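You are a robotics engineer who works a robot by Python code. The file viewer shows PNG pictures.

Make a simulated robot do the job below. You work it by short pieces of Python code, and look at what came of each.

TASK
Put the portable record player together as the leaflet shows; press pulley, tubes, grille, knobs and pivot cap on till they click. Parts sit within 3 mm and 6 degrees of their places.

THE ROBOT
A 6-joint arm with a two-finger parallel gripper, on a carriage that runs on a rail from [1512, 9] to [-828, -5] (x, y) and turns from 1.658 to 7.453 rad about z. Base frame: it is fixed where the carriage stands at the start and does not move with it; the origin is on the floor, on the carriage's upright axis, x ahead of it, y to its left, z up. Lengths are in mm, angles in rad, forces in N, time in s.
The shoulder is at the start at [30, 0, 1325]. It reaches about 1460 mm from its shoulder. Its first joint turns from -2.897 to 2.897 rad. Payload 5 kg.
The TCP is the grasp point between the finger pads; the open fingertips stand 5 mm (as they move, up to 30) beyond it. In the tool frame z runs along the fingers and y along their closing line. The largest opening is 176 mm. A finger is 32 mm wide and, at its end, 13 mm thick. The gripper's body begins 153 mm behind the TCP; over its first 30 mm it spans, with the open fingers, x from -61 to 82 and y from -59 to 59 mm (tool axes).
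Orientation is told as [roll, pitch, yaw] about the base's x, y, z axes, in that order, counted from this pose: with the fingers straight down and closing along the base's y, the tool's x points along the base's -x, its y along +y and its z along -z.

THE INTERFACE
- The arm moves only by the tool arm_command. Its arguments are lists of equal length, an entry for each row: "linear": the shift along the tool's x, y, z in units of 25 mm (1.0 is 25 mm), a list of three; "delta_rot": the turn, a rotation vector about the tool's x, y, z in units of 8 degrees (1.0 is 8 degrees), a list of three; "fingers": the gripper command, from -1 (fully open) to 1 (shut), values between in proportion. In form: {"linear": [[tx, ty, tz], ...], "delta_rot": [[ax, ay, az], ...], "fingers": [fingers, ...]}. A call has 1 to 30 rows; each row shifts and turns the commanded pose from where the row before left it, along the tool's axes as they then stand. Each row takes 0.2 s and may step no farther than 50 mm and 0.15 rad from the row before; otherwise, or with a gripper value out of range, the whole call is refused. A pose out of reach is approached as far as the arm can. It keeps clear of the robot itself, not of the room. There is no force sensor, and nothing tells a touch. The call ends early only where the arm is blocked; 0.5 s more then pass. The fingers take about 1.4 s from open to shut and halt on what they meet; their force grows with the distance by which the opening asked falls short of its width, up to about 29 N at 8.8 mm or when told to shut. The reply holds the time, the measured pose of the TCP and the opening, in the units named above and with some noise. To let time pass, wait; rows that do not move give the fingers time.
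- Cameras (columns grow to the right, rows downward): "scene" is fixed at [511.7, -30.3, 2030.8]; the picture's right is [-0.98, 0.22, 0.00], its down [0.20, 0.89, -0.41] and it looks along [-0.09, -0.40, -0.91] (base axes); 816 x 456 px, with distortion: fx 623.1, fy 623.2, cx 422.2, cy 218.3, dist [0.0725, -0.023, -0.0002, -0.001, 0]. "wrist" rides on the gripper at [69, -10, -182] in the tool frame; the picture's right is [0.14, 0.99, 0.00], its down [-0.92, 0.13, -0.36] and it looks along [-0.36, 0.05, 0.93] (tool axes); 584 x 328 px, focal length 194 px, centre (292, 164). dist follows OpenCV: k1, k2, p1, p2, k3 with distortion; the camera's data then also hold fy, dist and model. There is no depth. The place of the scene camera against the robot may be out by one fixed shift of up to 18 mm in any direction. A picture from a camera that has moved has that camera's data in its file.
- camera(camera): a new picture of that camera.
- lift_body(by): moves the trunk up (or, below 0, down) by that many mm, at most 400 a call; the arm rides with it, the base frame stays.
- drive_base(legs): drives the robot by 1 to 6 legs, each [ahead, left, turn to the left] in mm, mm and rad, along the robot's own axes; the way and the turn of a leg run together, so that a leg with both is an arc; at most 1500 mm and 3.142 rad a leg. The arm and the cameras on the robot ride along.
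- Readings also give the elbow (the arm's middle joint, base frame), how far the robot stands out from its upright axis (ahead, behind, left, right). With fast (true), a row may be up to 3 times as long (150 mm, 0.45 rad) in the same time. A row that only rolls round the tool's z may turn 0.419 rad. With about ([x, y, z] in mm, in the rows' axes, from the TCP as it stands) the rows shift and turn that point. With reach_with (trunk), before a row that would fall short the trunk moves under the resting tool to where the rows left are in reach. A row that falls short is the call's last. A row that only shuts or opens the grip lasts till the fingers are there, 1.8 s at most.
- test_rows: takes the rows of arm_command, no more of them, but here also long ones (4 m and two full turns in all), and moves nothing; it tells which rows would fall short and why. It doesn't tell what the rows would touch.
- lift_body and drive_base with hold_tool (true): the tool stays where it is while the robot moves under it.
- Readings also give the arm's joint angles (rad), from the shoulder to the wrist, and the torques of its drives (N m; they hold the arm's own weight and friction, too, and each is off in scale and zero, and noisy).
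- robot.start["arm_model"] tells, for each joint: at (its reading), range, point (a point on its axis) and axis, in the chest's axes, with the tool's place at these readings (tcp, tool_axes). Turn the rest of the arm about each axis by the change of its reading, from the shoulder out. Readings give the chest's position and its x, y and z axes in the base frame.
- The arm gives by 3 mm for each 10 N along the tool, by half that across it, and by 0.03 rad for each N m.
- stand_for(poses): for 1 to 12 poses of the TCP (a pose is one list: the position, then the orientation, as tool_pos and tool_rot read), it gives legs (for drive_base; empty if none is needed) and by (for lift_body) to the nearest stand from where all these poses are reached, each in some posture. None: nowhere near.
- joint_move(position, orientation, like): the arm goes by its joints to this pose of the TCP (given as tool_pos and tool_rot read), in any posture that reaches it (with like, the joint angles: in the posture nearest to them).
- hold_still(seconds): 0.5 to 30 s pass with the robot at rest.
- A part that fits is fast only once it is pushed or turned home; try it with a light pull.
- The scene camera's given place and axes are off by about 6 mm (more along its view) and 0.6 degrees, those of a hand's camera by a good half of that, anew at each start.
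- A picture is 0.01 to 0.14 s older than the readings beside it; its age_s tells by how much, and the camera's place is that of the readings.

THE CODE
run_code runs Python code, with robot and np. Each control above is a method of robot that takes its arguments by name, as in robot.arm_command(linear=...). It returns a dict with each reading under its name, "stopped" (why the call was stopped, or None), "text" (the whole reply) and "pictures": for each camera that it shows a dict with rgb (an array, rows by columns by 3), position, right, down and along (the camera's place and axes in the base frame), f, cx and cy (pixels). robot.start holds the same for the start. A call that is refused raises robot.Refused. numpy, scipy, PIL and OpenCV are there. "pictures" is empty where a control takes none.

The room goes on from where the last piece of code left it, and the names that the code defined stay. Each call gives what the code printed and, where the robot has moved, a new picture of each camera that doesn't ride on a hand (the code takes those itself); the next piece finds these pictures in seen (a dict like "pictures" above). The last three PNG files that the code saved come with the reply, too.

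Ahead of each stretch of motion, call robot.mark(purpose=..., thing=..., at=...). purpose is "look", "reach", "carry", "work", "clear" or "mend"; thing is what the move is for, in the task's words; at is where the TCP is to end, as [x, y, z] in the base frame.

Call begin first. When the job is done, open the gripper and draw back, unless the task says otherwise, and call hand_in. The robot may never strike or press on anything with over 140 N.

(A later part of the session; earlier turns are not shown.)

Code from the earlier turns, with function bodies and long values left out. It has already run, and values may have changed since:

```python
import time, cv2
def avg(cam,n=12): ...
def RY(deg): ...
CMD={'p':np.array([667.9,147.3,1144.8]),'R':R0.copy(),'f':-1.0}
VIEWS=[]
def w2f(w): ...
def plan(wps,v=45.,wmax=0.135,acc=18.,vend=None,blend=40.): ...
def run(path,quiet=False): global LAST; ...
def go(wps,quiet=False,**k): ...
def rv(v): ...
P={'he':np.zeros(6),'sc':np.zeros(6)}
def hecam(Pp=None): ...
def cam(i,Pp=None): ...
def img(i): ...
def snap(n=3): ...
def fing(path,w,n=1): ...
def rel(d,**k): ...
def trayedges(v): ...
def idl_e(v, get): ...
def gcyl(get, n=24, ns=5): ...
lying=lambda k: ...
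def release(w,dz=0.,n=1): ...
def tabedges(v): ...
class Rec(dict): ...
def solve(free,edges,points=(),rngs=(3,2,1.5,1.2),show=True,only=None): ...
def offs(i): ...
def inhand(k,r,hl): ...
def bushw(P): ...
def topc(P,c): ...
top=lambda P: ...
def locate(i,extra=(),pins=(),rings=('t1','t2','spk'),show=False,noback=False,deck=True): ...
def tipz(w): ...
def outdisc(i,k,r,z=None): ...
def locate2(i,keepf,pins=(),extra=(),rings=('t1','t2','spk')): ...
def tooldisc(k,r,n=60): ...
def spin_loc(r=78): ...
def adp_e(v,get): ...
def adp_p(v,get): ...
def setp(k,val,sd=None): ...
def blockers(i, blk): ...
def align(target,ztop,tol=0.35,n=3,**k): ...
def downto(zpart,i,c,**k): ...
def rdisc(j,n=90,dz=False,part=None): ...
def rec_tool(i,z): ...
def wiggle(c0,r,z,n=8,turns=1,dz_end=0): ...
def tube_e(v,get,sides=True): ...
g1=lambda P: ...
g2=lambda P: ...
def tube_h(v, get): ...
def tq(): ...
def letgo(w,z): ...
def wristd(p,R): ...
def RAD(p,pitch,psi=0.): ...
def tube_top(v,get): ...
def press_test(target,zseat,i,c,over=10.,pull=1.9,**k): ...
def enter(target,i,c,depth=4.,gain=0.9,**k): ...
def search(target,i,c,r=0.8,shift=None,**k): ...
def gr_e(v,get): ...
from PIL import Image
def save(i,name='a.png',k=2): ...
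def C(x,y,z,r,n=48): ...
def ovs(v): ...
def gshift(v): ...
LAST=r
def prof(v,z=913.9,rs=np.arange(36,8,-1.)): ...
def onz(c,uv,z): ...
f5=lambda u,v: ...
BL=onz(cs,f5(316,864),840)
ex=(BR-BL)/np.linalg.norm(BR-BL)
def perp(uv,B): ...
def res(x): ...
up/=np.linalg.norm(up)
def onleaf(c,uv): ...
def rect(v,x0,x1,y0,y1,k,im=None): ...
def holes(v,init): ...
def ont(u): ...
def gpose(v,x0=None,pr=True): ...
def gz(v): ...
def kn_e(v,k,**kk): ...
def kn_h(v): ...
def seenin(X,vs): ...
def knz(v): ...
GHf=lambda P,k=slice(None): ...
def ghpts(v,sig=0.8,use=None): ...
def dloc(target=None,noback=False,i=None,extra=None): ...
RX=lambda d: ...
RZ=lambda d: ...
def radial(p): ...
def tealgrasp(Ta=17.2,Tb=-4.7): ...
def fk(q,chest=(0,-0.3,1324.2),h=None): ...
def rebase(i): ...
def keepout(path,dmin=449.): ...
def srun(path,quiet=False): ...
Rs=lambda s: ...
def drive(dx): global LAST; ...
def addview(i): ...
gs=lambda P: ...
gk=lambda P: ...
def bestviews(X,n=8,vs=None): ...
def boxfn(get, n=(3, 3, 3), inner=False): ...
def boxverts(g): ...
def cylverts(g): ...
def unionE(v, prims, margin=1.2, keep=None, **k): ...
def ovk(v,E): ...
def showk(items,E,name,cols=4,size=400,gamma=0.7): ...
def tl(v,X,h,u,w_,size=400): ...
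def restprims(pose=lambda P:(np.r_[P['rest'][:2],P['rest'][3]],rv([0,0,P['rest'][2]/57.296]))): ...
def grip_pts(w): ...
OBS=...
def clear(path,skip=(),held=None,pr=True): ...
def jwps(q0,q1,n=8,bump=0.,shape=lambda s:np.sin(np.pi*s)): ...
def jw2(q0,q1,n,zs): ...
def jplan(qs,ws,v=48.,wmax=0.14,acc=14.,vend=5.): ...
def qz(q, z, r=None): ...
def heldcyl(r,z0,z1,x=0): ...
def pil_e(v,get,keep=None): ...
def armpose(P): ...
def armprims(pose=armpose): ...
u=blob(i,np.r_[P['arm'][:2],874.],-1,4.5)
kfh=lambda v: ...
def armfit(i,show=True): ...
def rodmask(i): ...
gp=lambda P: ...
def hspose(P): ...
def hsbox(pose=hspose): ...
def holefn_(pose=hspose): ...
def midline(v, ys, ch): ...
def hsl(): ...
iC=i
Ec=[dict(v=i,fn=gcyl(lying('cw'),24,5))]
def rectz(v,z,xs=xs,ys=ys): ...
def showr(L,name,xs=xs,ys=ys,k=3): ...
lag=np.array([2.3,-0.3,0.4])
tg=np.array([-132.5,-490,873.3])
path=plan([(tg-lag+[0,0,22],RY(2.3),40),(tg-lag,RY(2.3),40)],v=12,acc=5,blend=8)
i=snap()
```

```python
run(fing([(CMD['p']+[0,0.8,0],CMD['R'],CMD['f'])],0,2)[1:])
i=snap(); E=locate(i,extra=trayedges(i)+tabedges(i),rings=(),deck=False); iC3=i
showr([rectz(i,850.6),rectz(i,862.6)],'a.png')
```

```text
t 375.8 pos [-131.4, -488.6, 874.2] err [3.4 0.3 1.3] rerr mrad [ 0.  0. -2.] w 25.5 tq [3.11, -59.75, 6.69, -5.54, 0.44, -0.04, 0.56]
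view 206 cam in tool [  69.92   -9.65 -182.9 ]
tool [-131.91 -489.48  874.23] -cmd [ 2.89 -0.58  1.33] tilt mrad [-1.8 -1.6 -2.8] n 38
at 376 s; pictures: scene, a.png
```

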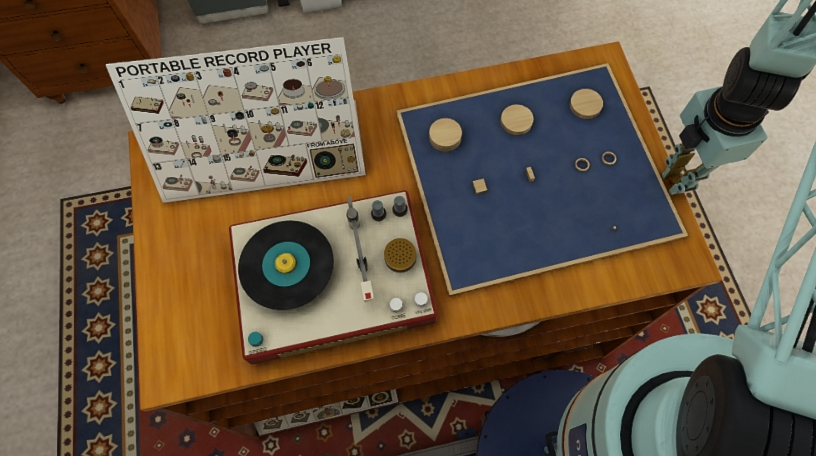

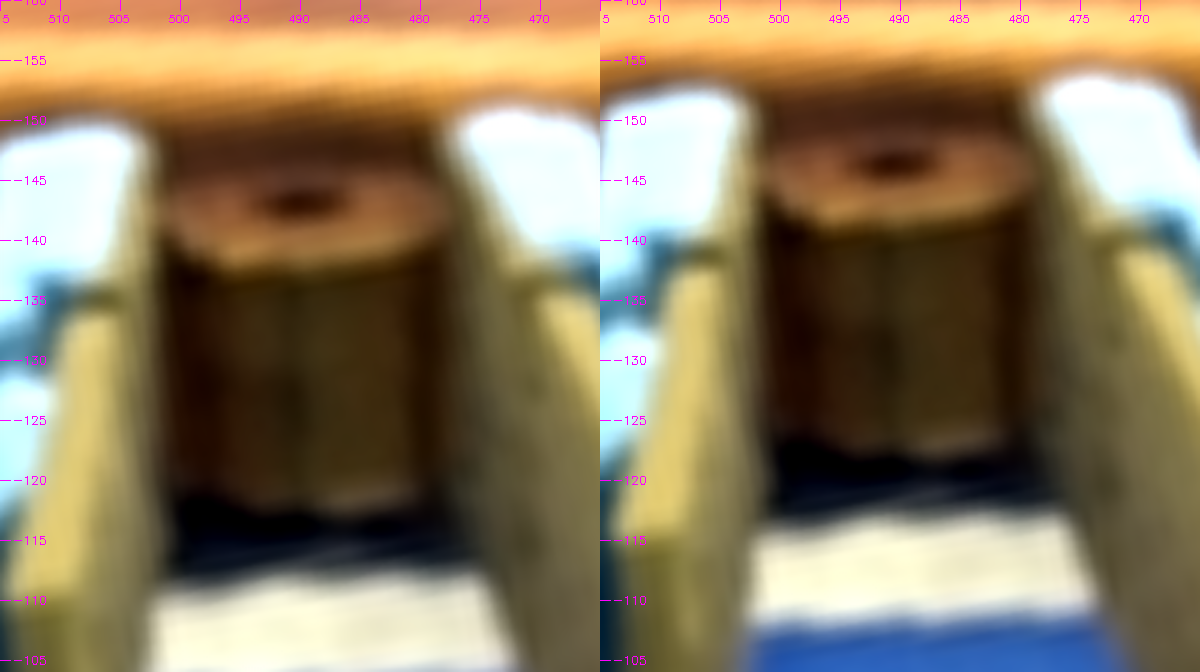

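```python
P['h']=np.r_[11.0,0.0,22.6,P['h'][3:]]
CWH=np.array([[x,13*np.cos(a_),22.6+13*np.sin(a_)] for x in(-9.5,11) for a_ in np.arange(8)*np.pi/4])
robot.mark(purpose='carry',thing='counterweight',at=[537.6,-536.0,967.0])
path=keepout(plan([(CMD['p']+[0,0,40],),((-40,-510,960),RY(-10)),((200,-550,980),RY(-48)),((365,-572,975),RY(-75))],v=46,blend=60),448)
clear(path,skip=('cw',),held=CWH); print([np.round(p[0]) for p in path[:4]])
srun(path)
i,c=dloc(); iS2=i
save(i,'a.png',2)
OBS.pop('cw')
showk([(i,(537.5,-535,944.3),28),(i,(537.5,-390,944.3),50)],unionE(i,armprims())+[dict(v=i,fn=boxfn(hsbox(),(8,4,2)))],'b.png',2,600)
```

```text
rows 15 clear [('tray', (7.5, 0)), ('table', (12.3, 0)), ('t2', (54.2, 14)), ('deck', (62.0, 14)), ('t1', (93.5, 14)), ('peg', (114.7, 5))] wrist 534
[array([-135., -489.,  886.]), array([-128., -490.,  913.]), array([ -93., -498.,  934.]), array([ -54., -506.,  950.])]
t 379.3 pos [366.8, -572.2, 976.3] err [ 1.8 -0.2  1.3] rerr mrad [ 4.  1. -3.] w 25.5 tq [2.71, -58.47, 6.64, -11.92, 0.36, 0.14, 0.54]
view 207 cam in tool [  68.34   -9.2  -183.23]
  tool [ 367.64 -572.3   975.  ] lag [ 2.64 -0.3   0.  ] tilt [ 5.4 -1.  -0.3] n 52 [36] part [ 364.82 -561.55  952.46]
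at 379 s; pictures: scene, a.png, b.png
```

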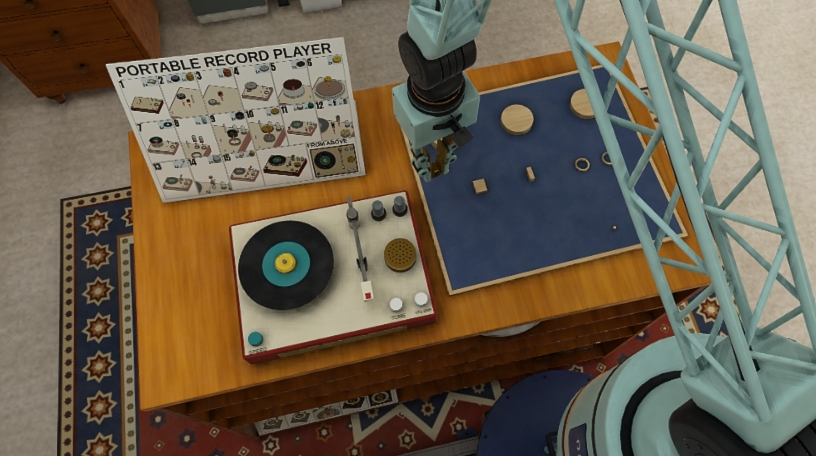

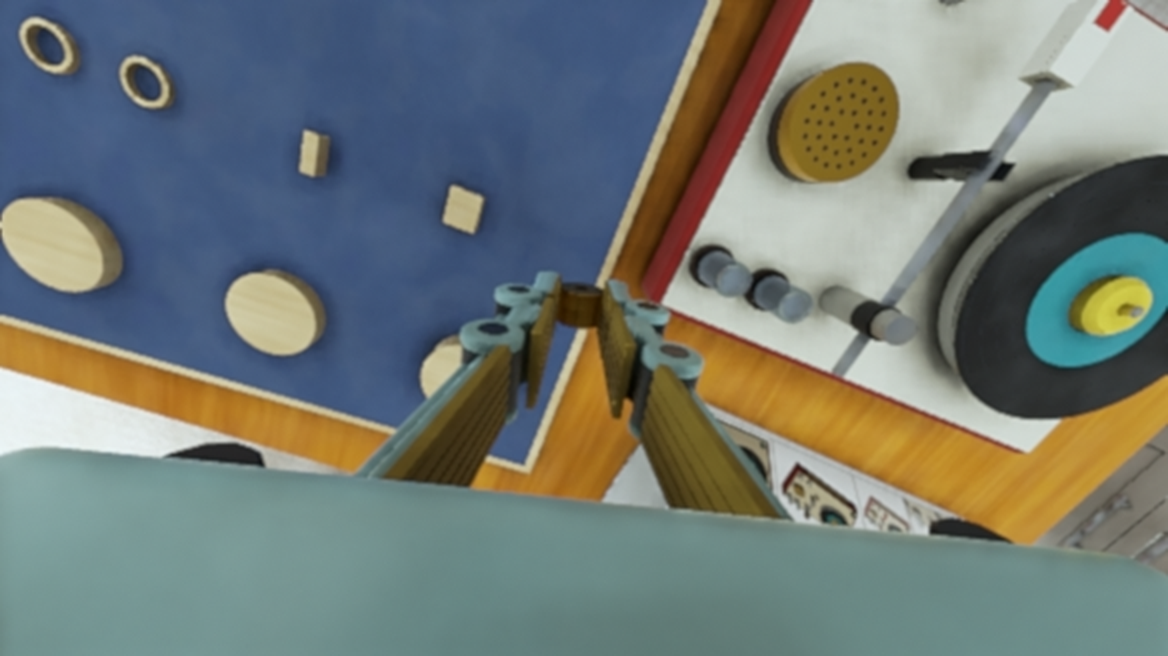

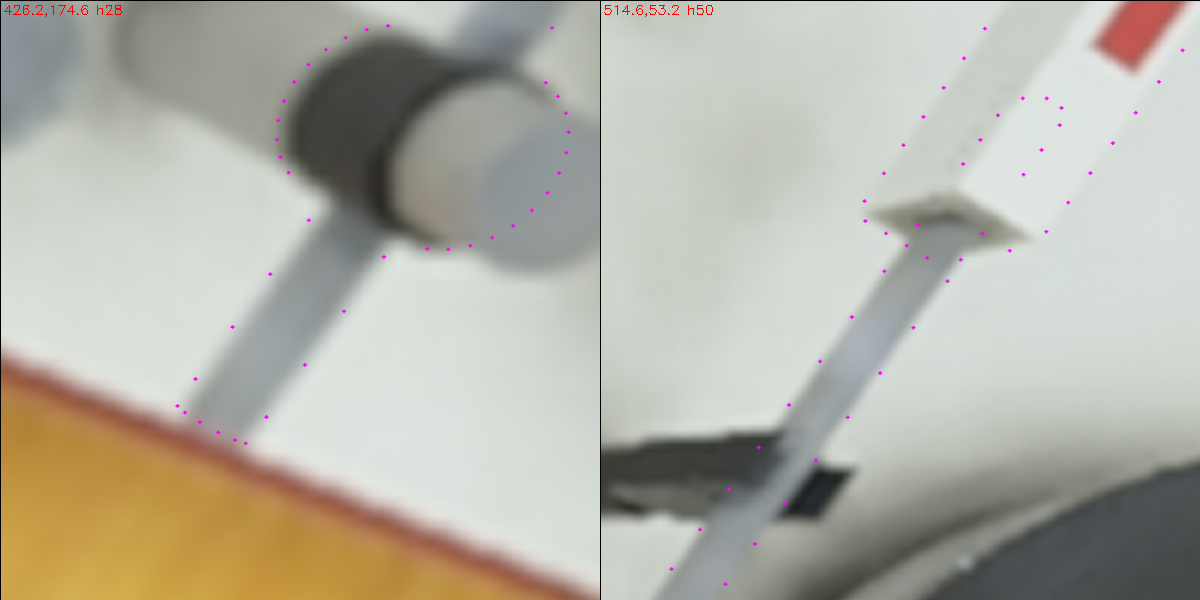

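```python
Rw=RY(-89.9)
lag=np.array([2.6,-0.4,0.4]); pre=np.array([537.7,-552.5-7-11,944.33+22.6])
path=plan([((470,-580,972),RY(-87)),(pre-lag,Rw)],v=40,blend=50)
clear(path,held=CWH); srun(path)
def cwl():
    i,c=dloc(np.array([537.7,-552.5]),noback=False); print('   dz',round(c[2]-944.33,2)); return i,c
i,c=cwl(); iF2=i
save(i,'a.png',2)
showk([(i,(537.5,-545,944.3),32)],unionE(i,armprims()),'b.png',1,700)
for y in (-530,-535,-540,-545,-495,-488):
    a=midline(iS2,[y],0)[0]; b=midline(i,[y],0)[0]
    s=np.linalg.solve(np.array([a[1:3],b[1:3]]),[a[0],b[0]]); print(y,'x,z',np.array([537.5,944.3])+s,'width side/top',a[3].round(2),b[3].round(2))
```

```text
rows 7 clear [('rod0', (0.6, 6)), ('rod1', (8.3, 6)), ('rod2', (16.2, 6)), ('t1', (19.2, 5)), ('t2', (20.7, 2)), ('rod3', (24.2, 6))] wrist 618
t 381.2 pos [538.4, -570.0, 966.7] err [3.3 0.1 0.2] rerr mrad [ 1. -5.  3.] w 25.5 tq [1.98, -62.2, 6.04, -13.21, 0.18, 0.12, 0.98]
view 208 cam in tool [  66.34   -9.97 -182.79]
  tool [ 538.42 -570.24  966.57] lag [ 3.32 -0.14  0.04] tilt [ 2.2 -5.6  2.8] n 37 [11] part [ 538.5  -559.19  943.99] ('off', array([ 0.8 , -6.69]))
   dz -0.34
-530 x,z [537.82 944.36] width side/top 7.16 7.18
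-535 x,z [537.83 944.47] width side/top 7.28 7.29
-540 x,z [538.04 944.26] width side/top 7.37 7.24
-545 x,z [538.47 943.8 ] width side/top 7.27 7.57
-495 x,z [537.58 944.71] width side/top 7.33 7.41
-488 x,z [537.54 944.65] width side/top 7.8 7.47
at 381 s; pictures: scene, a.png, b.png
```

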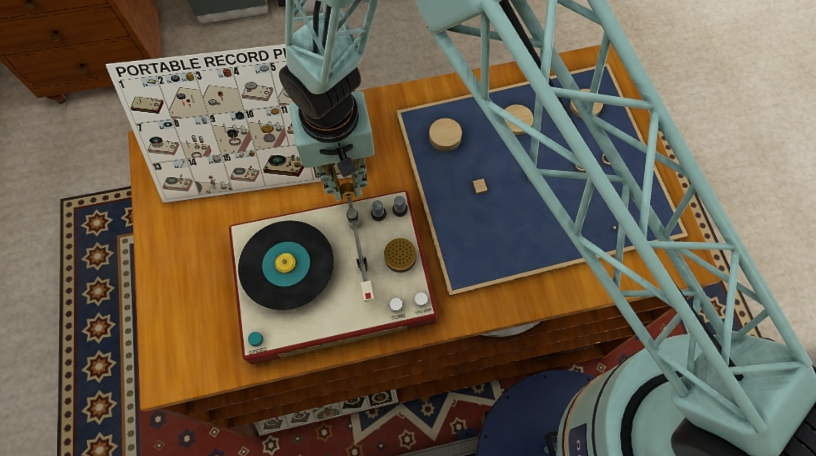

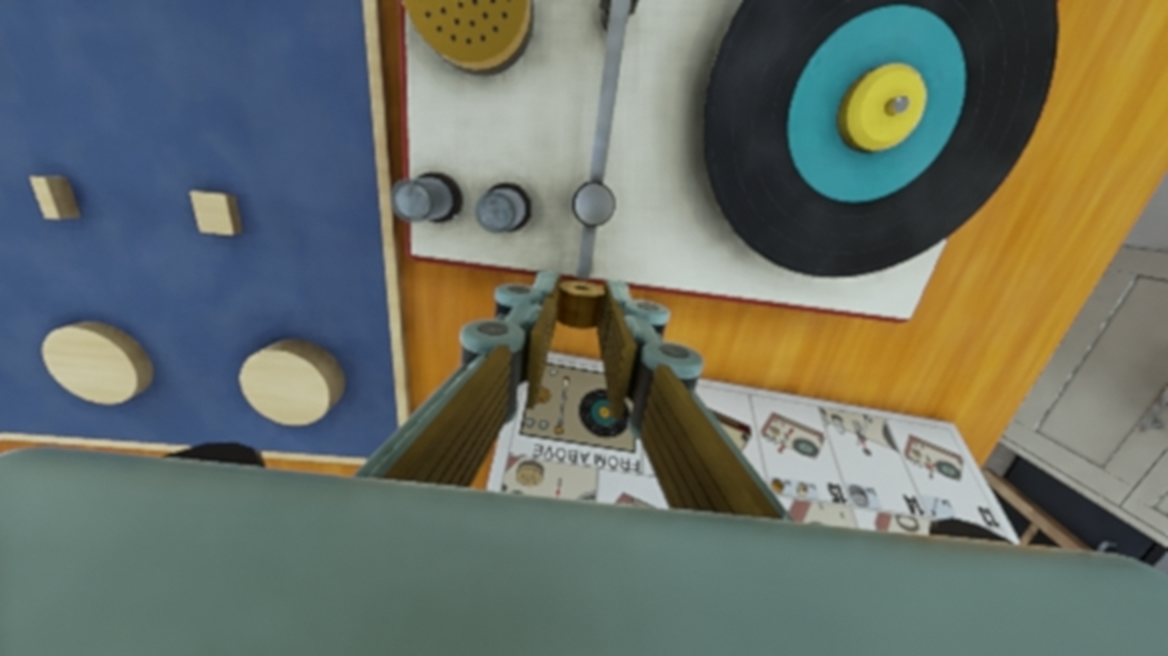

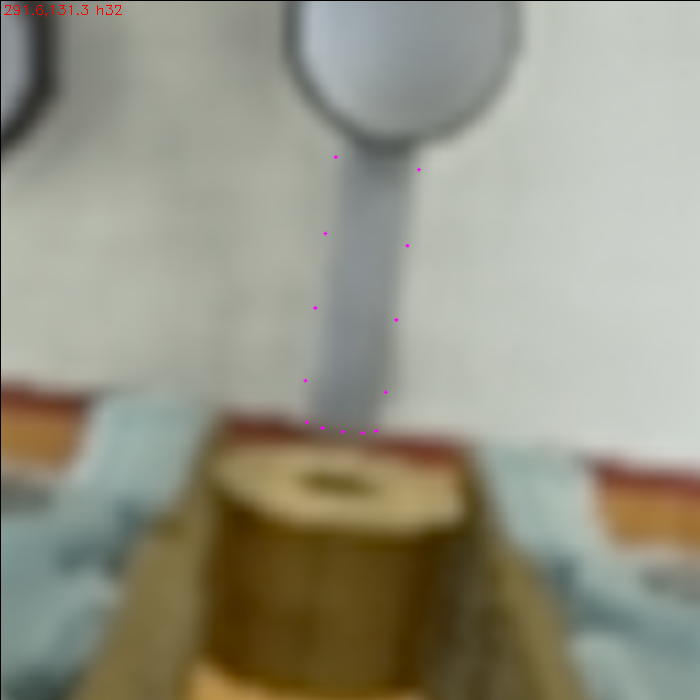

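```python
def borecen(i):
    im=img(i).astype(np.float32); c=hecam(P); ys_=np.arange(-10,10.01,.25); zs_=np.arange(12,33.01,.25); Y,Z=np.meshgrid(ys_,zs_)
    u=c.proj(np.c_[np.full(Y.size,11.0),Y.ravel(),Z.ravel()]).reshape(Y.shape+(2,)).astype(np.float32); a=cv2.remap(im,u[...,0],u[...,1],cv2.INTER_CUBIC)[...,:2].mean(2)
    m=np.hypot(Y,Z-22.6)<7.5; bg=np.percentile(a[m],90); w=np.clip(bg-a-0.35*(bg-a[m].min()),0,None)*m
    k=np.argmin(np.where(m,a,999).min(1)); row=a[k]; half=(bg+row.min())/2; ww=(row<half)&(np.abs(ys_)<7.5)
    return round((w*Y).sum()/w.sum(),2),round((w*Z).sum()/w.sum(),2),ww.sum()*.25
print([borecen(k) for k in (206,207,208)])
r_=rect(208,285,420,5,100,6); 
Image.fromarray(np.clip(r_,0,255).astype(np.uint8)).save('a.png') if isinstance(r_,np.ndarray) else print(type(r_))
```

```text
[(np.float64(0.02), np.float64(25.25), np.float64(7.25)), (np.float64(-0.54), np.float64(23.3), np.float64(6.0)), (np.float64(-0.3), np.float64(23.62), np.float64(7.5))]
at 381 s; pictures: a.png
```

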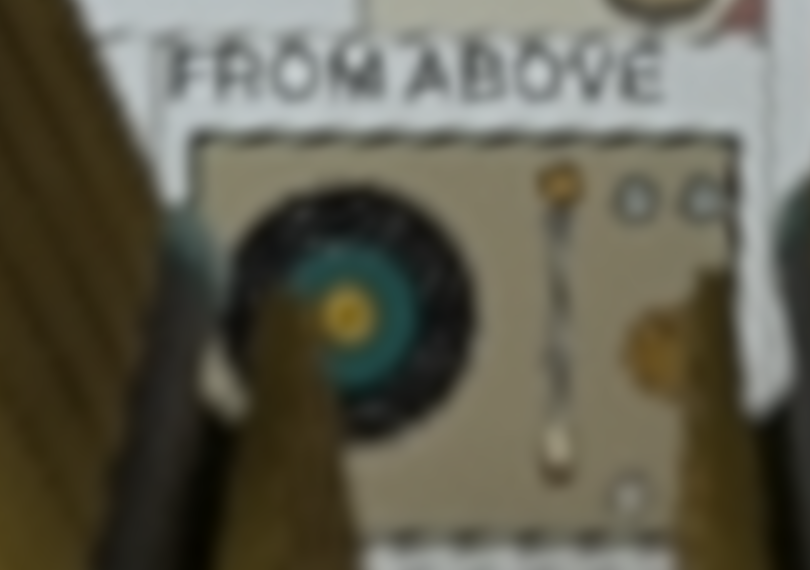

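```python
robot.mark(purpose='work',thing='counterweight',at=[537.8,-535.0,967.0])
P['h'][1]=-0.25
def cwl():
    i,c=dloc(np.array([537.95,-552.5])); print('   dz',round(c[2]-944.33,2),'bore',borecen(i)); return i,c
go([(CMD['p']+[-0.3,4.7,0.4],rv([0,0.002,-0.002])@CMD['R'])],v=3,acc=3)
i,c=cwl()
showk([(i,(537.5,-545,944.3),32)],unionE(i,armprims()),'b.png',1,600)
```

```text
t 382.1 pos [538.3, -564.9, 968.7] err [3.5 0.5 1.8] rerr mrad [4. 1. 5.] w 25.5 tq [2.83, -63.16, 7.06, -13.94, 0.58, 0.14, 0.35]
view 209 cam in tool [  67.07   -9.23 -182.91]
  tool [ 538.41 -565.5   967.89] lag [ 3.61 -0.1   0.96] tilt [4.8 0.3 4.9] n 36 [16] part [ 538.06 -554.4   945.34] ('off', array([ 0.11, -1.9 ]))
   dz 1.01 bore (np.float64(-0.07), np.float64(25.53), np.float64(6.75))
at 382 s; pictures: scene, b.png
```

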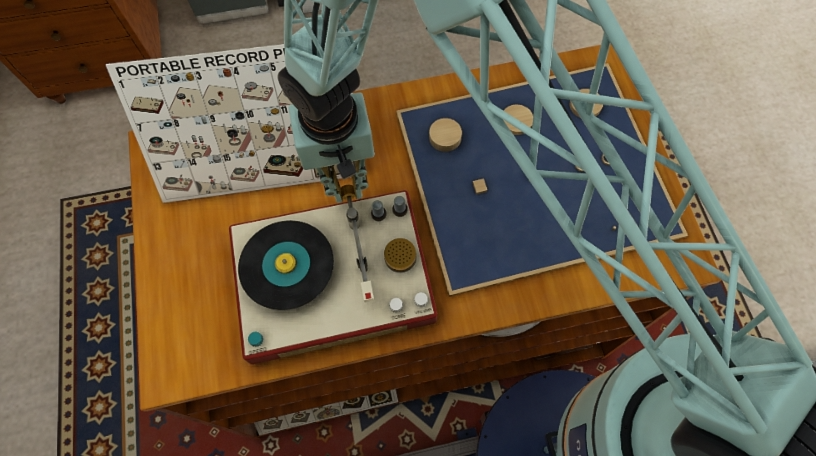

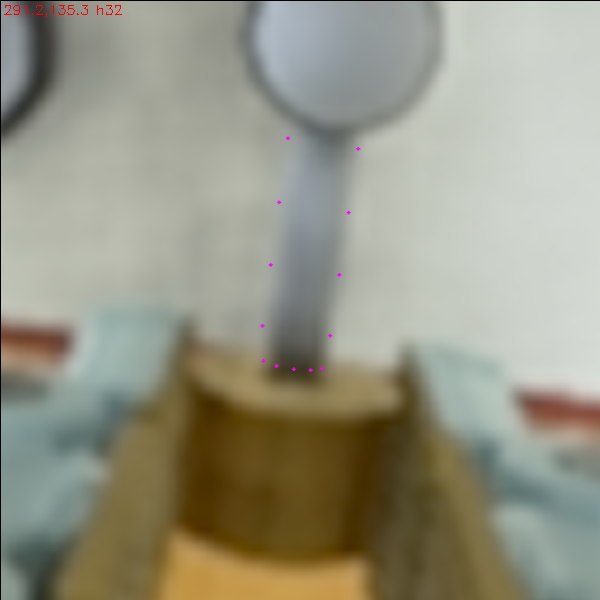

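```python
rel([-0.2,0.6,-1.1],v=3,acc=3)
i,c=cwl()
```

```text
t 382.8 pos [538.0, -564.0, 966.6] err [3.4 0.8 0.8] rerr mrad [2. 1. 4.] w 25.5 tq [3.81, -61.43, 6.48, -14.25, 0.29, 0.12, 0.57]
view 210 cam in tool [  67.6    -8.89 -182.94]
  tool [ 537.76 -564.36  966.61] lag [3.16 0.44 0.78] tilt [3.8 1.2 5.4] n 34 [17] part [ 537.38 -553.27  944.05] ('off', array([-0.57, -0.77]))
   dz -0.28 bore (np.float64(0.33), np.float64(25.65), np.float64(7.25))
at 383 s; pictures: scene
```

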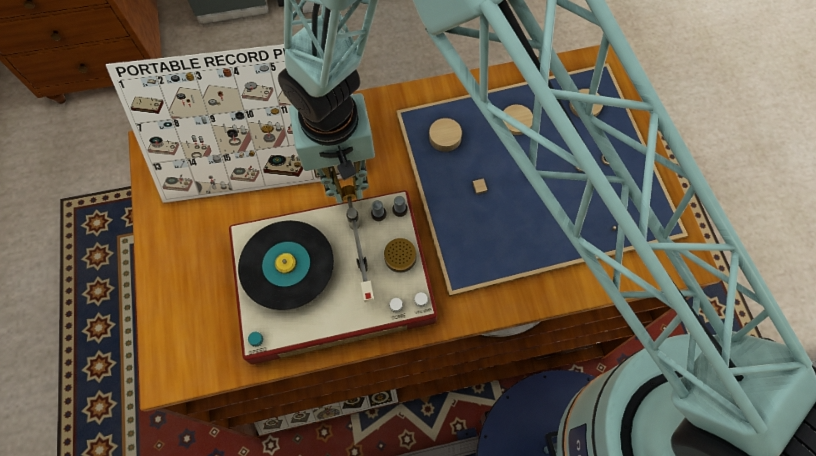

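```python
rel([0.2,3.8,0.0],v=2,acc=2)
i,c=cwl()
showk([(i-1,(537.5,-545,944.3),32),(i,(537.5,-545,944.3),32)],unionE(i,armprims()),'b.png',2,600)
```

```text
t 383.9 pos [538.8, -562.1, 967.4] err [ 4.  -1.1  1.6] rerr mrad [4. 1. 4.] w 25.5 tq [2.67, -63.03, 6.46, -13.46, 0.39, -0.03, 0.74]
view 211 cam in tool [  70.06   -9.38 -182.29]
  tool [ 538.61 -560.89  966.5 ] lag [3.81 0.11 0.67] tilt [5.4 1.9 5.8] n 32 [19] part [ 538.21 -549.77  943.96] ('off', array([0.26, 2.73]))
   dz -0.37 bore (np.float64(-0.09), np.float64(25.65), np.float64(7.0))
at 384 s; pictures: scene, b.png
```

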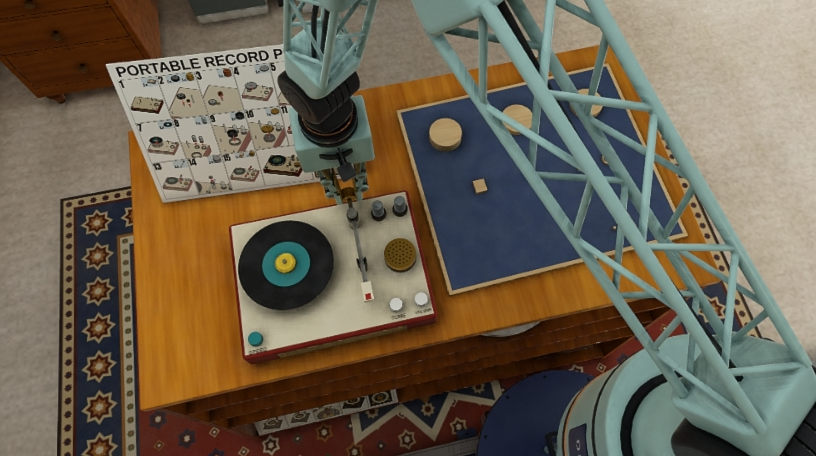

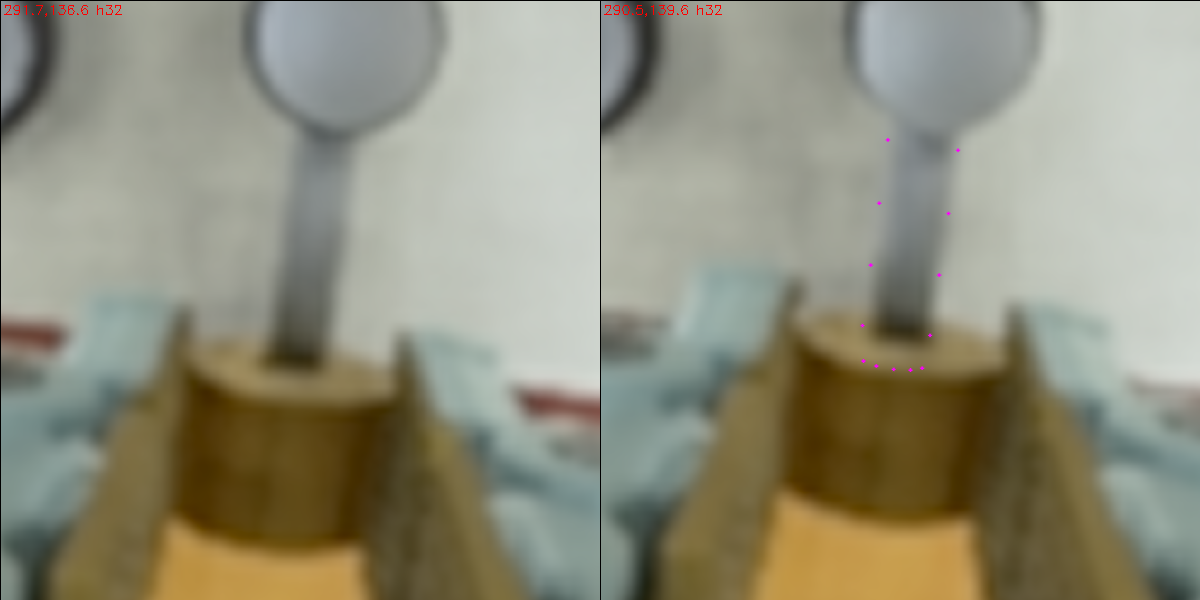

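```python
rel([-0.4,22.5,0.1],v=5,acc=3)
i,c=cwl()
showk([(i,(537.5,-535,944.3),32)],unionE(i,armprims()),'b.png',1,600)
```

```text
t 385.5 pos [535.7, -538.8, 968.1] err [ 1.3 -0.3  2.2] rerr mrad [1. 0. 5.] w 25.5 tq [3.75, -62.14, 7.03, -12.31, 0.17, 0.22, 0.68]
view 212 cam in tool [  69.02   -7.93 -182.52]
  tool [ 537.37 -538.67  967.12] lag [ 2.97 -0.17  1.19] tilt [3.3 1.7 3.6] n 28 [36] part [ 537.   -527.6   944.56] ('off', array([-0.95, 24.9 ]))
   dz 0.23 bore (np.float64(-0.97), np.float64(21.46), np.float64(7.75))
at 386 s; pictures: scene, b.png
```

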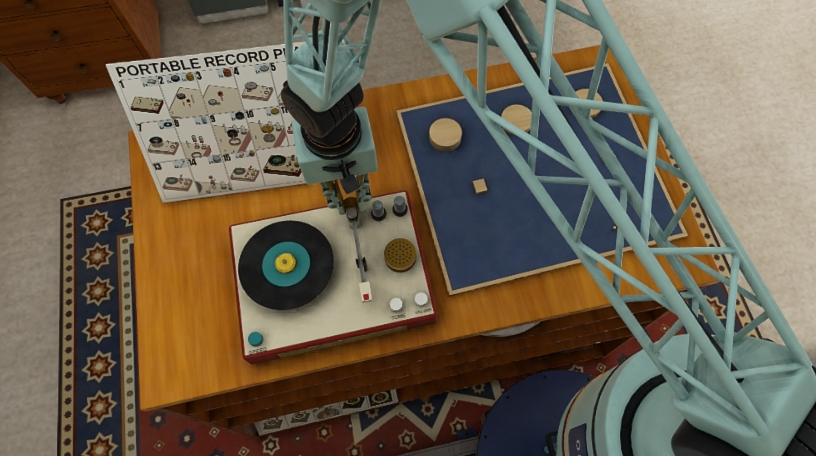

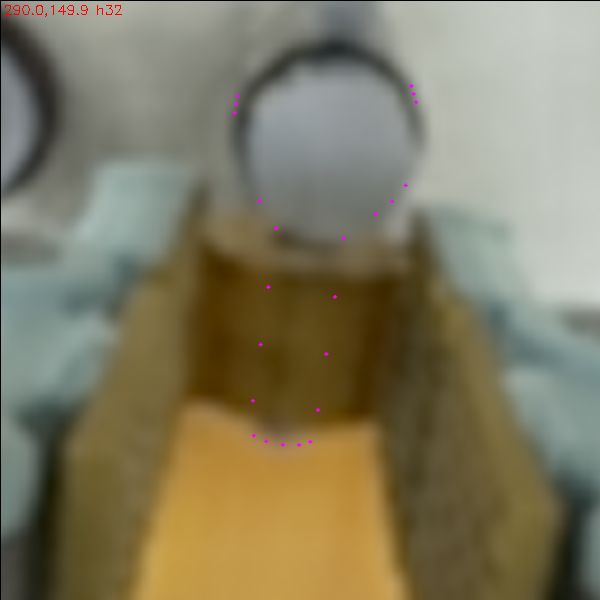

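```python
def rodx(i,ys=(-490,-470,-455,-440,-400)):
    o=[]
    for y in ys:
        u=cam(i).proj(np.array([537.5,y,944.3]))
        if 6<u[1]<320: a=midline(i,[y],0)[0]; o.append((y,round(537.5+a[0]/a[1],2)))
    return o
print([rodx(k) for k in (208,211,212)])
def redsq():
    p=avg('scene',4); a=p['rgb'].astype(np.float32)[286:306,356:378]; w=np.clip(a[...,0]-a[...,1]-45,0,None); Y,X=np.mgrid[286:306,356:378]
    u=np.array([(w*X).sum(),(w*Y).sum()])/w.sum(); return u
print(redsq(), cam('sc').proj(np.array([537.3,-350.5,950.5])))
rel([0.6,4.2,-0.2],v=2,acc=2)
i,c=cwl(); print(rodx(i),redsq())
showk([(i-1,(537.5,-535,944.3),32),(i,(537.5,-535,944.3),32)],unionE(i,armprims()),'b.png',2,600)
```

```text
[[(-490, np.float64(537.63)), (-470, np.float64(537.42)), (-455, np.float64(537.19)), (-440, np.float64(535.34))], [(-490, np.float64(537.51)), (-470, np.float64(537.37)), (-455, np.float64(537.2)), (-440, np.float64(535.47))], [(-490, np.float64(538.09)), (-470, np.float64(538.51)), (-455, np.float64(538.75)), (-440, np.float64(537.96)), (-400, np.float64(539.53))]]
[365.7 296.5] [367.25 295.7 ]
t 386.6 pos [538.5, -535.2, 967.3] err [ 3.5 -0.9  1.6] rerr mrad [-1. -0.  5.] w 25.5 tq [2.62, -61.35, 6.01, -11.73, 0.69, 0.32, 0.59]
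view 213 cam in tool [  67.96   -9.64 -182.65]
  tool [ 538.59 -534.89  967.9 ] lag [ 3.59 -0.59  2.17] tilt [1.8 1.5 4. ] n 28 [36] part [ 538.22 -523.85  945.32] ('off', array([ 0.27, 28.65]))
   dz 0.99 bore (np.float64(-0.29), np.float64(19.98), np.float64(3.5))
[(-490, np.float64(538.12)), (-470, np.float64(537.98)), (-455, np.float64(537.89)), (-440, np.float64(537.69)), (-400, np.float64(537.64))] [367.57 296.3 ]
at 387 s; pictures: scene, b.png
```

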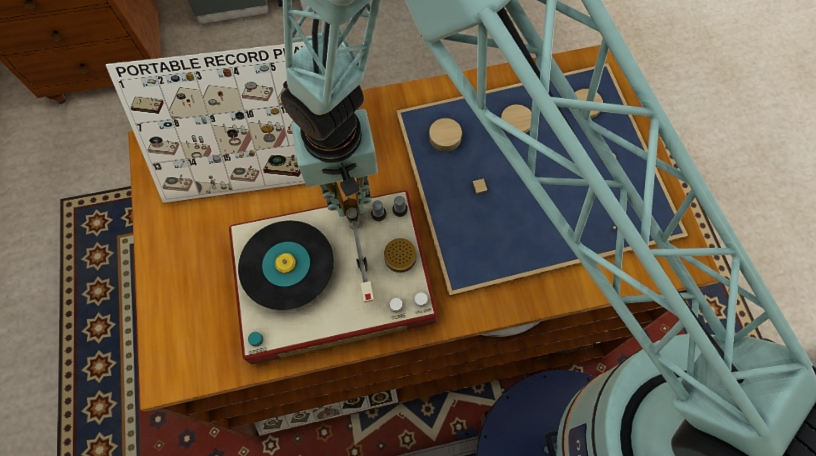

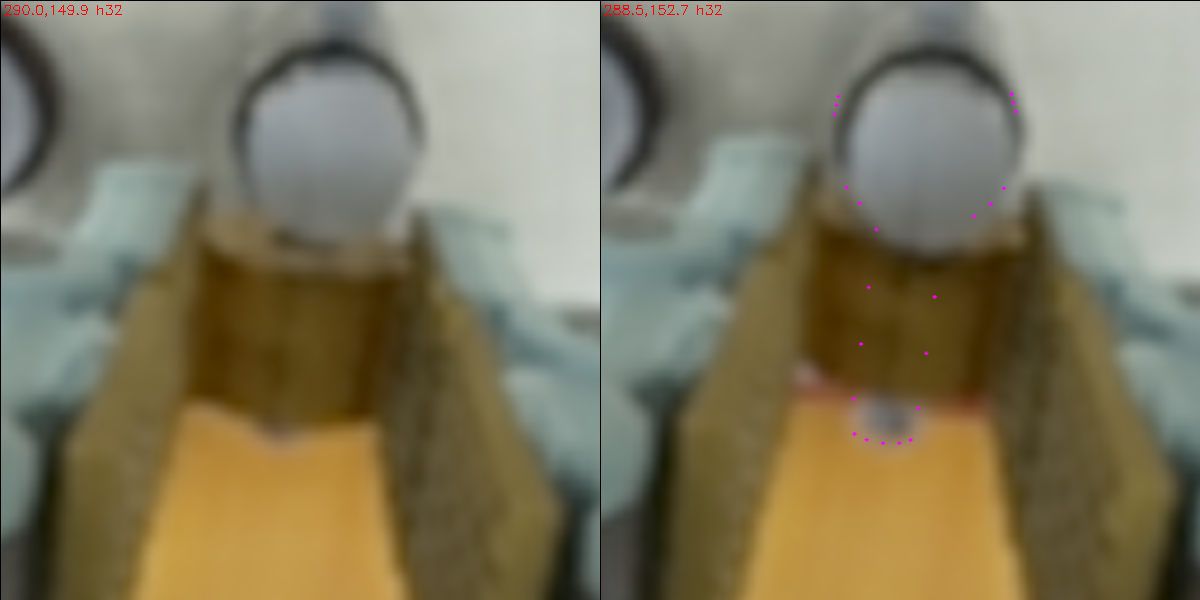

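```python
Vs=[176,177,181,182,183,208,209,210,211,212,213]
ims=[rect(v,340,415,10,85,8) for v in Vs]
rows=[np.hstack([cv2.resize(np.clip(a,0,255).astype(np.uint8),(300,300),interpolation=cv2.INTER_AREA) for a in (ims+[ims[0]*0])[k:k+4]]) for k in (0,4,8)]
Image.fromarray(np.vstack(rows)).save('a.png')
for v in Vs:
    X=BL+378*ex+68*up; c_=cam(v); print(v,np.linalg.norm(c_.proj(X+up)-c_.proj(X)).round(2),np.linalg.norm(c_.proj(X+ex)-c_.proj(X)).round(2),end=' | ')
best=sorted([(np.linalg.norm(cam(v).proj(X+up)-cam(v).proj(X)),v) for v in range(20,len(VIEWS)) if (cam(v).R.T@(X-cam(v).pos))[2]>50 and 10<cam(v).proj(X)[0]<574 and 10<cam(v).proj(X)[1]<225],reverse=True)[:14]; print([(round(a,2),v) for a,v in best])
```

```text
176 0.64 0.65 | 177 0.68 0.67 | 181 0.55 0.55 | 182 0.57 0.56 | 183 0.61 0.59 | 208 0.6 0.63 | 209 0.6 0.63 | 210 0.6 0.63 | 211 0.6 0.63 | 212 0.61 0.61 | 213 0.61 0.61 | [(np.float64(1.35), 149), (np.float64(1.32), 70), (np.float64(1.31), 157), (np.float64(1.28), 156), (np.float64(1.27), 69), (np.float64(1.25), 68), (np.float64(1.25), 67), (np.float64(1.24), 47), (np.float64(1.22), 46), (np.float64(1.21), 45), (np.float64(1.2), 44), (np.float64(1.18), 66), (np.float64(1.18), 43), (np.float64(1.16), 42)]
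at 387 s; pictures: a.png
```

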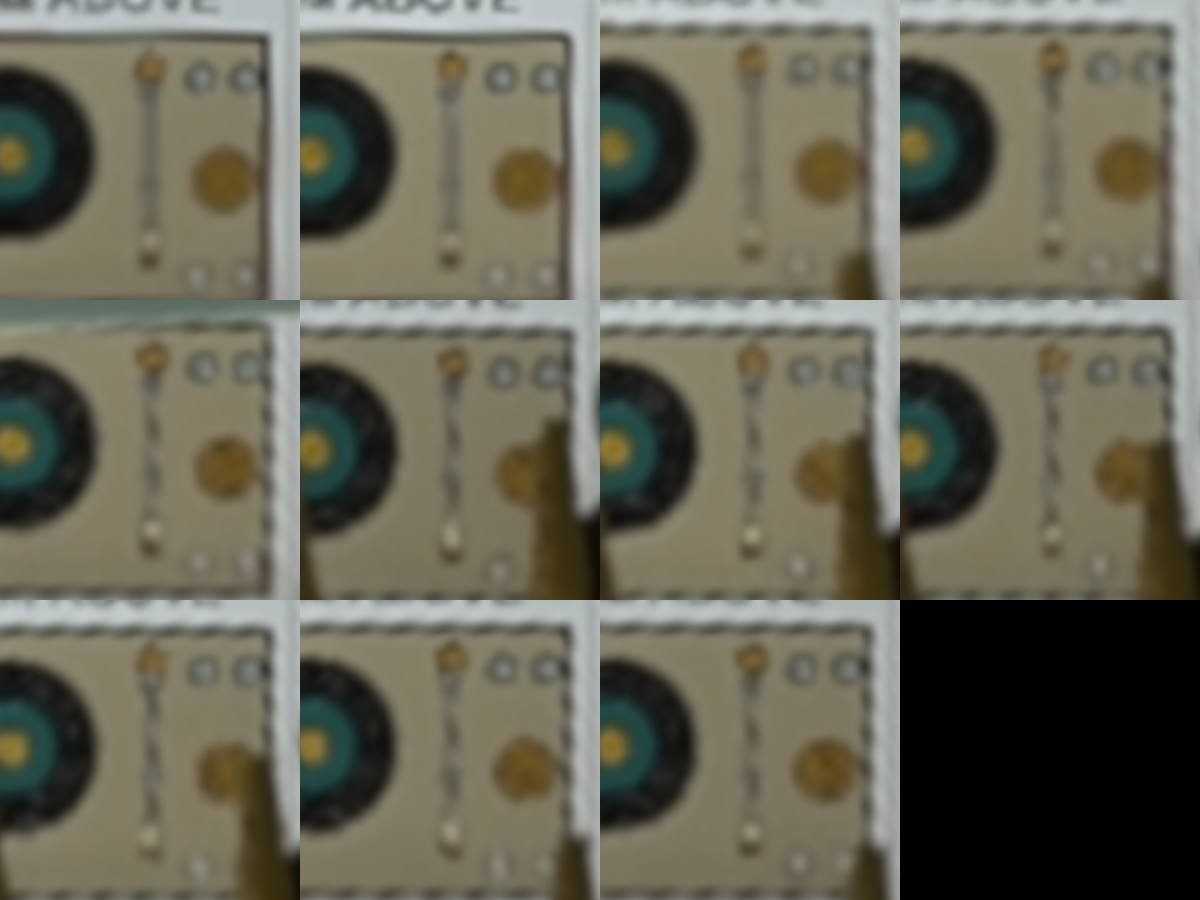

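```python
X=BL+378*ex+68*up
cand=[v for v in range(5,len(VIEWS)) if (cam(v).R.T@(X-cam(v).pos))[2]>50 and 8<cam(v).proj(X)[0]<576 and 8<cam(v).proj(X)[1]<240]
ref=rect(177,335,412,12,80,8); 
def prep(a): g=a.mean(2); g=g-cv2.GaussianBlur(g,(0,0),40); return (g/g.std()).astype(np.float32)
rp=prep(ref); good=[]
for v in cand:
    big=rect(v,320,427,-3,95,8); r=cv2.matchTemplate(prep(big),rp,cv2.TM_CCOEFF_NORMED); _,mx,_,loc=cv2.minMaxLoc(r)
    if mx<0.72: continue
    W=np.array([[1,0,loc[0]],[0,1,loc[1]]],np.float32)
    try: cc,W=cv2.findTransformECC(rp,prep(big),W,cv2.MOTION_AFFINE,(3,60,1e-5),None,5)
    except cv2.error: continue
    a=cv2.warpAffine(big,W,(ref.shape[1],ref.shape[0]),flags=cv2.INTER_CUBIC|cv2.WARP_INVERSE_MAP); res=np.linalg.norm(cam(v).proj(X+up)-cam(v).proj(X))
    if cc>0.85: good.append((v,cc,res,a*np.median(ref,axis=(0,1))/np.median(a,axis=(0,1))))
print([(v,round(c_,2),round(r_,2)) for v,c_,r_,a in good])
w=np.array([r_**2 for _,_,r_,_ in good]); ST=np.tensordot(w/w.sum(),np.array([a for *_,a in good]),1)
sh=ST+1.0*(ST-cv2.GaussianBlur(ST,(0,0),10))
Image.fromarray(np.clip(np.hstack([ST,sh])*1.5,0,255).astype(np.uint8)).save('a.png')
```

```text
[(32, 0.9, np.float64(0.76)), (33, 0.87, np.float64(0.78)), (34, 0.85, np.float64(0.79)), (50, 0.96, np.float64(0.99)), (51, 0.96, np.float64(1.02)), (52, 0.96, np.float64(1.01)), (53, 0.96, np.float64(1.0)), (54, 0.95, np.float64(1.03)), (55, 0.94, np.float64(1.11)), (56, 0.94, np.float64(1.13)), (59, 0.97, np.float64(0.88)), (60, 0.97, np.float64(0.92)), (61, 0.96, np.float64(1.01)), (66, 0.94, np.float64(1.18)), (67, 0.93, np.float64(1.25)), (68, 0.93, np.float64(1.25)), (69, 0.93, np.float64(1.27)), (70, 0.92, np.float64(1.32)), (71, 0.97, np.float64(0.91)), (74, 0.96, np.float64(0.73)), (75, 0.96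, np.float64(0.74)), (76, 0.96, np.float64(0.75)), (77, 0.96, np.float64(0.75)), (78, 0.96, np.float64(0.77)), (79, 0.96, np.float64(0.79)), (80, 0.96, np.float64(0.79)), (81, 0.96, np.float64(0.79)), (82, 0.96, np.float64(0.79)), (83, 0.96, np.float64(0.79)), (93, 0.9, np.float64(0.89)), (94, 0.86, np.float64(0.93)), (98, 0.88, np.float64(0.91)), (104, 0.9, np.float64(0.88)), (105, 0.89, np.float64(0.9)), (106, 0.88, np.float64(0.9)), (109, 0.97, np.float64(0.8)), (110, 0.88, np.float64(0.9)), (116, 0.96, np.float64(0.82)), (117, 0.97, np.float64(0.84)), (118, 0.87, np.float64(0.92)), (121, 0.86, np.float64(0.92)), (122, 0.87, np.float64(0.92)), (123, 0.86, np.float64(0.93)), (124, 0.89, np.float64(0.89)), (128, 0.87, np.float64(0.91)), (130, 0.87, np.float64(0.93)), (137, 0.97, np.float64(0.81)), (138, 0.88, np.float64(0.9)), (139, 0.86, np.float64(0.93)), (145, 0.87, np.float64(0.91)), (146, 0.93, np.float64(0.84)), (156, 0.87, np.float64(1.28)), (163, 0.93, np.float64(0.46)), (176, 0.96, np.float64(0.64)), (177, 0.99, np.float64(0.68)), (178, 0.95, np.float64(0.91)), (181, 0.95, np.float64(0.55)), (182, 0.96, np.float64(0.57)), (187, 0.94, np.float64(0.55)), (188, 0.93, np.float64(0.56)), (189, 0.94, np.float64(0.57)), (190, 0.95, np.float64(0.58)), (208, 0.86, np.float64(0.6)), (209, 0.88, np.float64(0.6)), (210, 0.88, np.float64(0.6)), (211, 0.89, np.float64(0.6)), (212, 0.89, np.float64(0.61)), (213, 0.92, np.float64(0.61))]
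at 387 s; pictures: a.png
```

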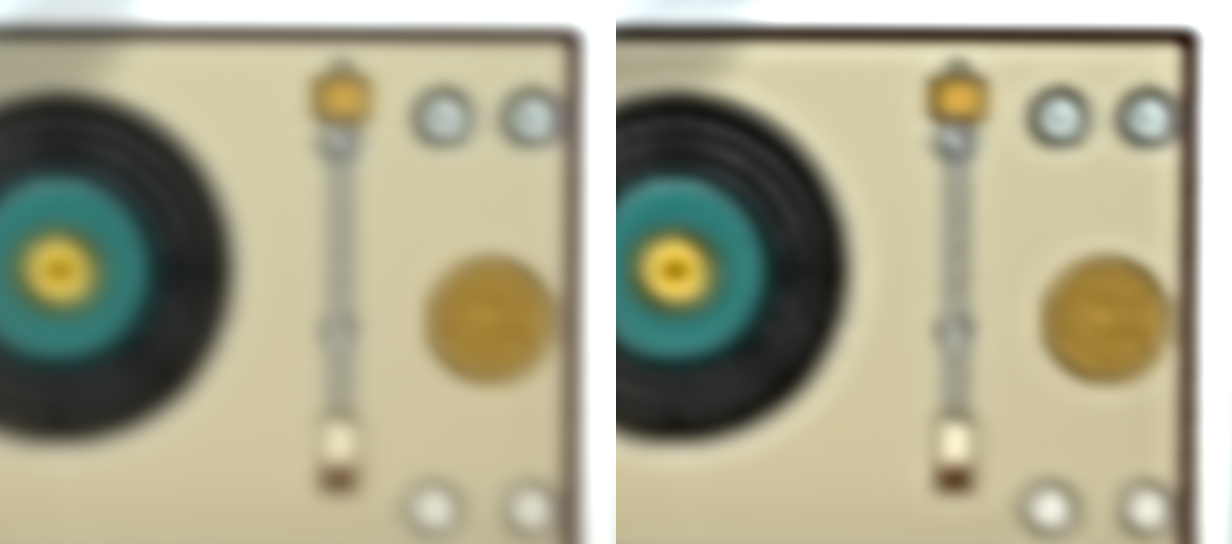

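```python
def cen(a,u,v,r,f):
    Y,X_=np.mgrid[:a.shape[0],:a.shape[1]]
    for _ in range(5):
        m=np.hypot(X_-u,Y-v)<r; g=f(a); w=np.clip(g-np.percentile(g[m],35),0,None)*m; u,v=(w*X_).sum()/w.sum(),(w*Y).sum()/w.sum()
    return u,v
gold=lambda a:a[...,0]-a[...,2]; blue=lambda a:a[...,2]-a[...,0]; lum=lambda a:a.mean(2)
F_={'t1':(cen(ST,443,117,34,blue),(487.8,-525.3)),'t2':(cen(ST,532,117,28,blue),(445,-525.5)),'sp':(cen(ST,59,270,55,gold),(674.7,-449.2)),'gr':(cen(ST,488,319,72,gold),(464.1,-427.2)),'tone':(cen(ST,434,509,20,lambda a:a[...,2]),(490.9,-334.5)),'vol':(cen(ST,530,509,20,lambda a:a[...,2]),(443.8,-334.8))}
U=np.array([[*a,1] for a,b in F_.values()]); Wd=np.array([b for a,b in F_.values()]); M=np.linalg.lstsq(U,Wd,rcond=None)[0]; print('res',np.round(U@M-Wd,1).tolist())
tw=lambda uv:np.r_[uv,1]@M
print('cw',tw(cen(ST,341,98,40,gold)),'cap',tw(cen(ST,340,141,17,lambda a:a[...,2])),'red',tw(cen(ST,339,479,30,lambda a:a[...,0]-a[...,1])))
col=ST[400:515,331:347].mean(1)
for k in range(0,115,3): print(round(tw((339,400+k))[1],1),np.round(col[k]).astype(int),end=' ; ')
a=img(203).astype(np.float32); u=cam(203).proj(np.array([537.3,-350.5,950.3])); u=cen(a,u[0],u[1],7,lambda a:a[...,0]-a[...,1]); print('\nmine',onz(203,np.array(u),950.3) if True else '')
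```

```text
res [[0.3, -0.0], [-0.5, -0.0], [-0.1, -0.0], [0.5, 0.1], [-0.1, -0.0], [-0.1, -0.1]]
cw [ 537.47 -534.98] cap [ 541.25 -514.03] red [ 537.37 -349.26]
-387.0 [111 109  92] ; -385.5 [110 108  91] ; -384.1 [109 106  89] ; -382.6 [109 105  87] ; -381.1 [109 106  87] ; -379.7 [112 108  88] ; -378.2 [116 113  92] ; -376.7 [123 119  98] ; -375.3 [131 127 105] ; -373.8 [139 134 111] ; -372.3 [145 140 116] ; -370.9 [149 144 120] ; -369.4 [152 147 122] ; -367.9 [153 148 123] ; -366.5 [154 149 123] ; -365.0 [154 148 123] ; -363.5 [153 146 122] ; -362.1 [150 143 119] ; -360.6 [146 138 114] ; -359.1 [140 131 108] ; -357.7 [132 122  99] ; -356.2 [122 112  89] ; -354.7 [112 101  79] ; -353.3 [102  90  69] ; -351.8 [94 80 60] ; -350.3 [87 73 53] ; -348.9 [84 70 50] ; -347.4 [83 70 50] ; -345.9 [86 73 53] ; -344.5 [92 80 59] ; -343.0 [99 88 67] ; -341.5 [107  97  75] ; -340.1 [114 105  83] ; -338.6 [121 113  90] ; -337.1 [126 118  95] ; -335.7 [130 122  99] ; -334.2 [132 125 101] ; -332.7 [133 126 102] ; -331.3 [133 127 102] ; Traceback (most recent call last):
  File "code235", line 13, in <module>
    a=img(203).astype(np.float32); u=cam(203).proj(np.array([537.3,-350.5,950.3])); u=cen(a,u[0],u[1],7,lambda a:a[...,0]-a[...,1]); print('\nmine',onz(203,np.array(u),950.3) if True else '')
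                                                                                                                                                    ~~~^^^^^^^^^^^^^^^^^^^^^^^
  File "code133", line 2, in onz
    def onz(c,uv,z): d=c.ray(uv); return c.pos+d*(z-c.pos[2])/d[2]
                       ^^^^^
AttributeError: 'int' object has no attribute 'ray'
at 387 s; pictures: none, as the robot has not moved
```

```python
print('mine',onz(cam(203),np.array(u),950.3), 'deck scene',redsq())
```

```text
mine [ 537.27 -350.58  950.3 ] deck scene [367.57 296.28]
at 387 s; pictures: none, as the robot has not moved
```

```python
robot.mark(purpose='clear',thing='counterweight',at=[370.0,-560.0,1010.0])
OBS['cw']=(537.8,-534,12,957.3)
a=CMD['p']+[0,-0.4,-0.4]
run([(a,CMD['R'],w2f(19)),(a,CMD['R'],w2f(35)),(a,CMD['R'],w2f(35))],quiet=True); print(LAST['width'])
path=plan([(a+[0,0,36],None,35),(a+[-12,-4,62],None,45),((368,-560,1012),RY(-78),70)],v=35,acc=12,blend=20)
clear(path,skip=('cw',)); print([np.round(p[0]) for p in path]); srun(path)
i,c=dloc(); iE=i
save(i,'a.png',2)
P['cw']=np.array([537.8,-534.2,944.2,90,12.9,10.1])
showk([(i,(537.5,-525,950),32),(i,(537.5,-390,944.3),50)],unionE(i,armprims())+[dict(v=i,fn=boxfn(hsbox(),(8,4,2))),dict(v=i,fn=gcyl(lying('cw'),24,5))],'b.png',2,600)
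```

```text
35.3
rows 9 clear [('t1', (3.9, 0)), ('hub', (4.7, 0)), ('cap', (6.3, 1)), ('rod0', (10.0, 0)), ('rod2', (10.0, 0)), ('rod4', (10.0, 0))] wrist 603
[array([ 535., -535.,  975.]), array([ 534., -535.,  996.]), array([ 522., -538., 1023.]), array([ 491., -543., 1024.]), array([ 457., -548., 1021.]), array([ 423., -552., 1017.]), array([ 393., -557., 1015.]), array([ 375., -559., 1013.]), array([ 368., -560., 1012.])]
t 390.3 pos [369.7, -561.5, 1011.0] err [ 1.7 -1.5 -1. ] rerr mrad [ 4.  2. -2.] w 69.8 tq [2.62, -57.13, 6.86, -10.6, 0.36, 0.15, 0.45]
view 214 cam in tool [  68.28   -9.85 -182.32]
  tool [ 370.35 -561.3  1011.06] lag [ 2.35 -1.3  -0.94] tilt [ 5.   0.9 -0.6] n 54 [36] part [ 367.8  -550.48  988.52]
at 390 s; pictures: scene, a.png, b.png
```

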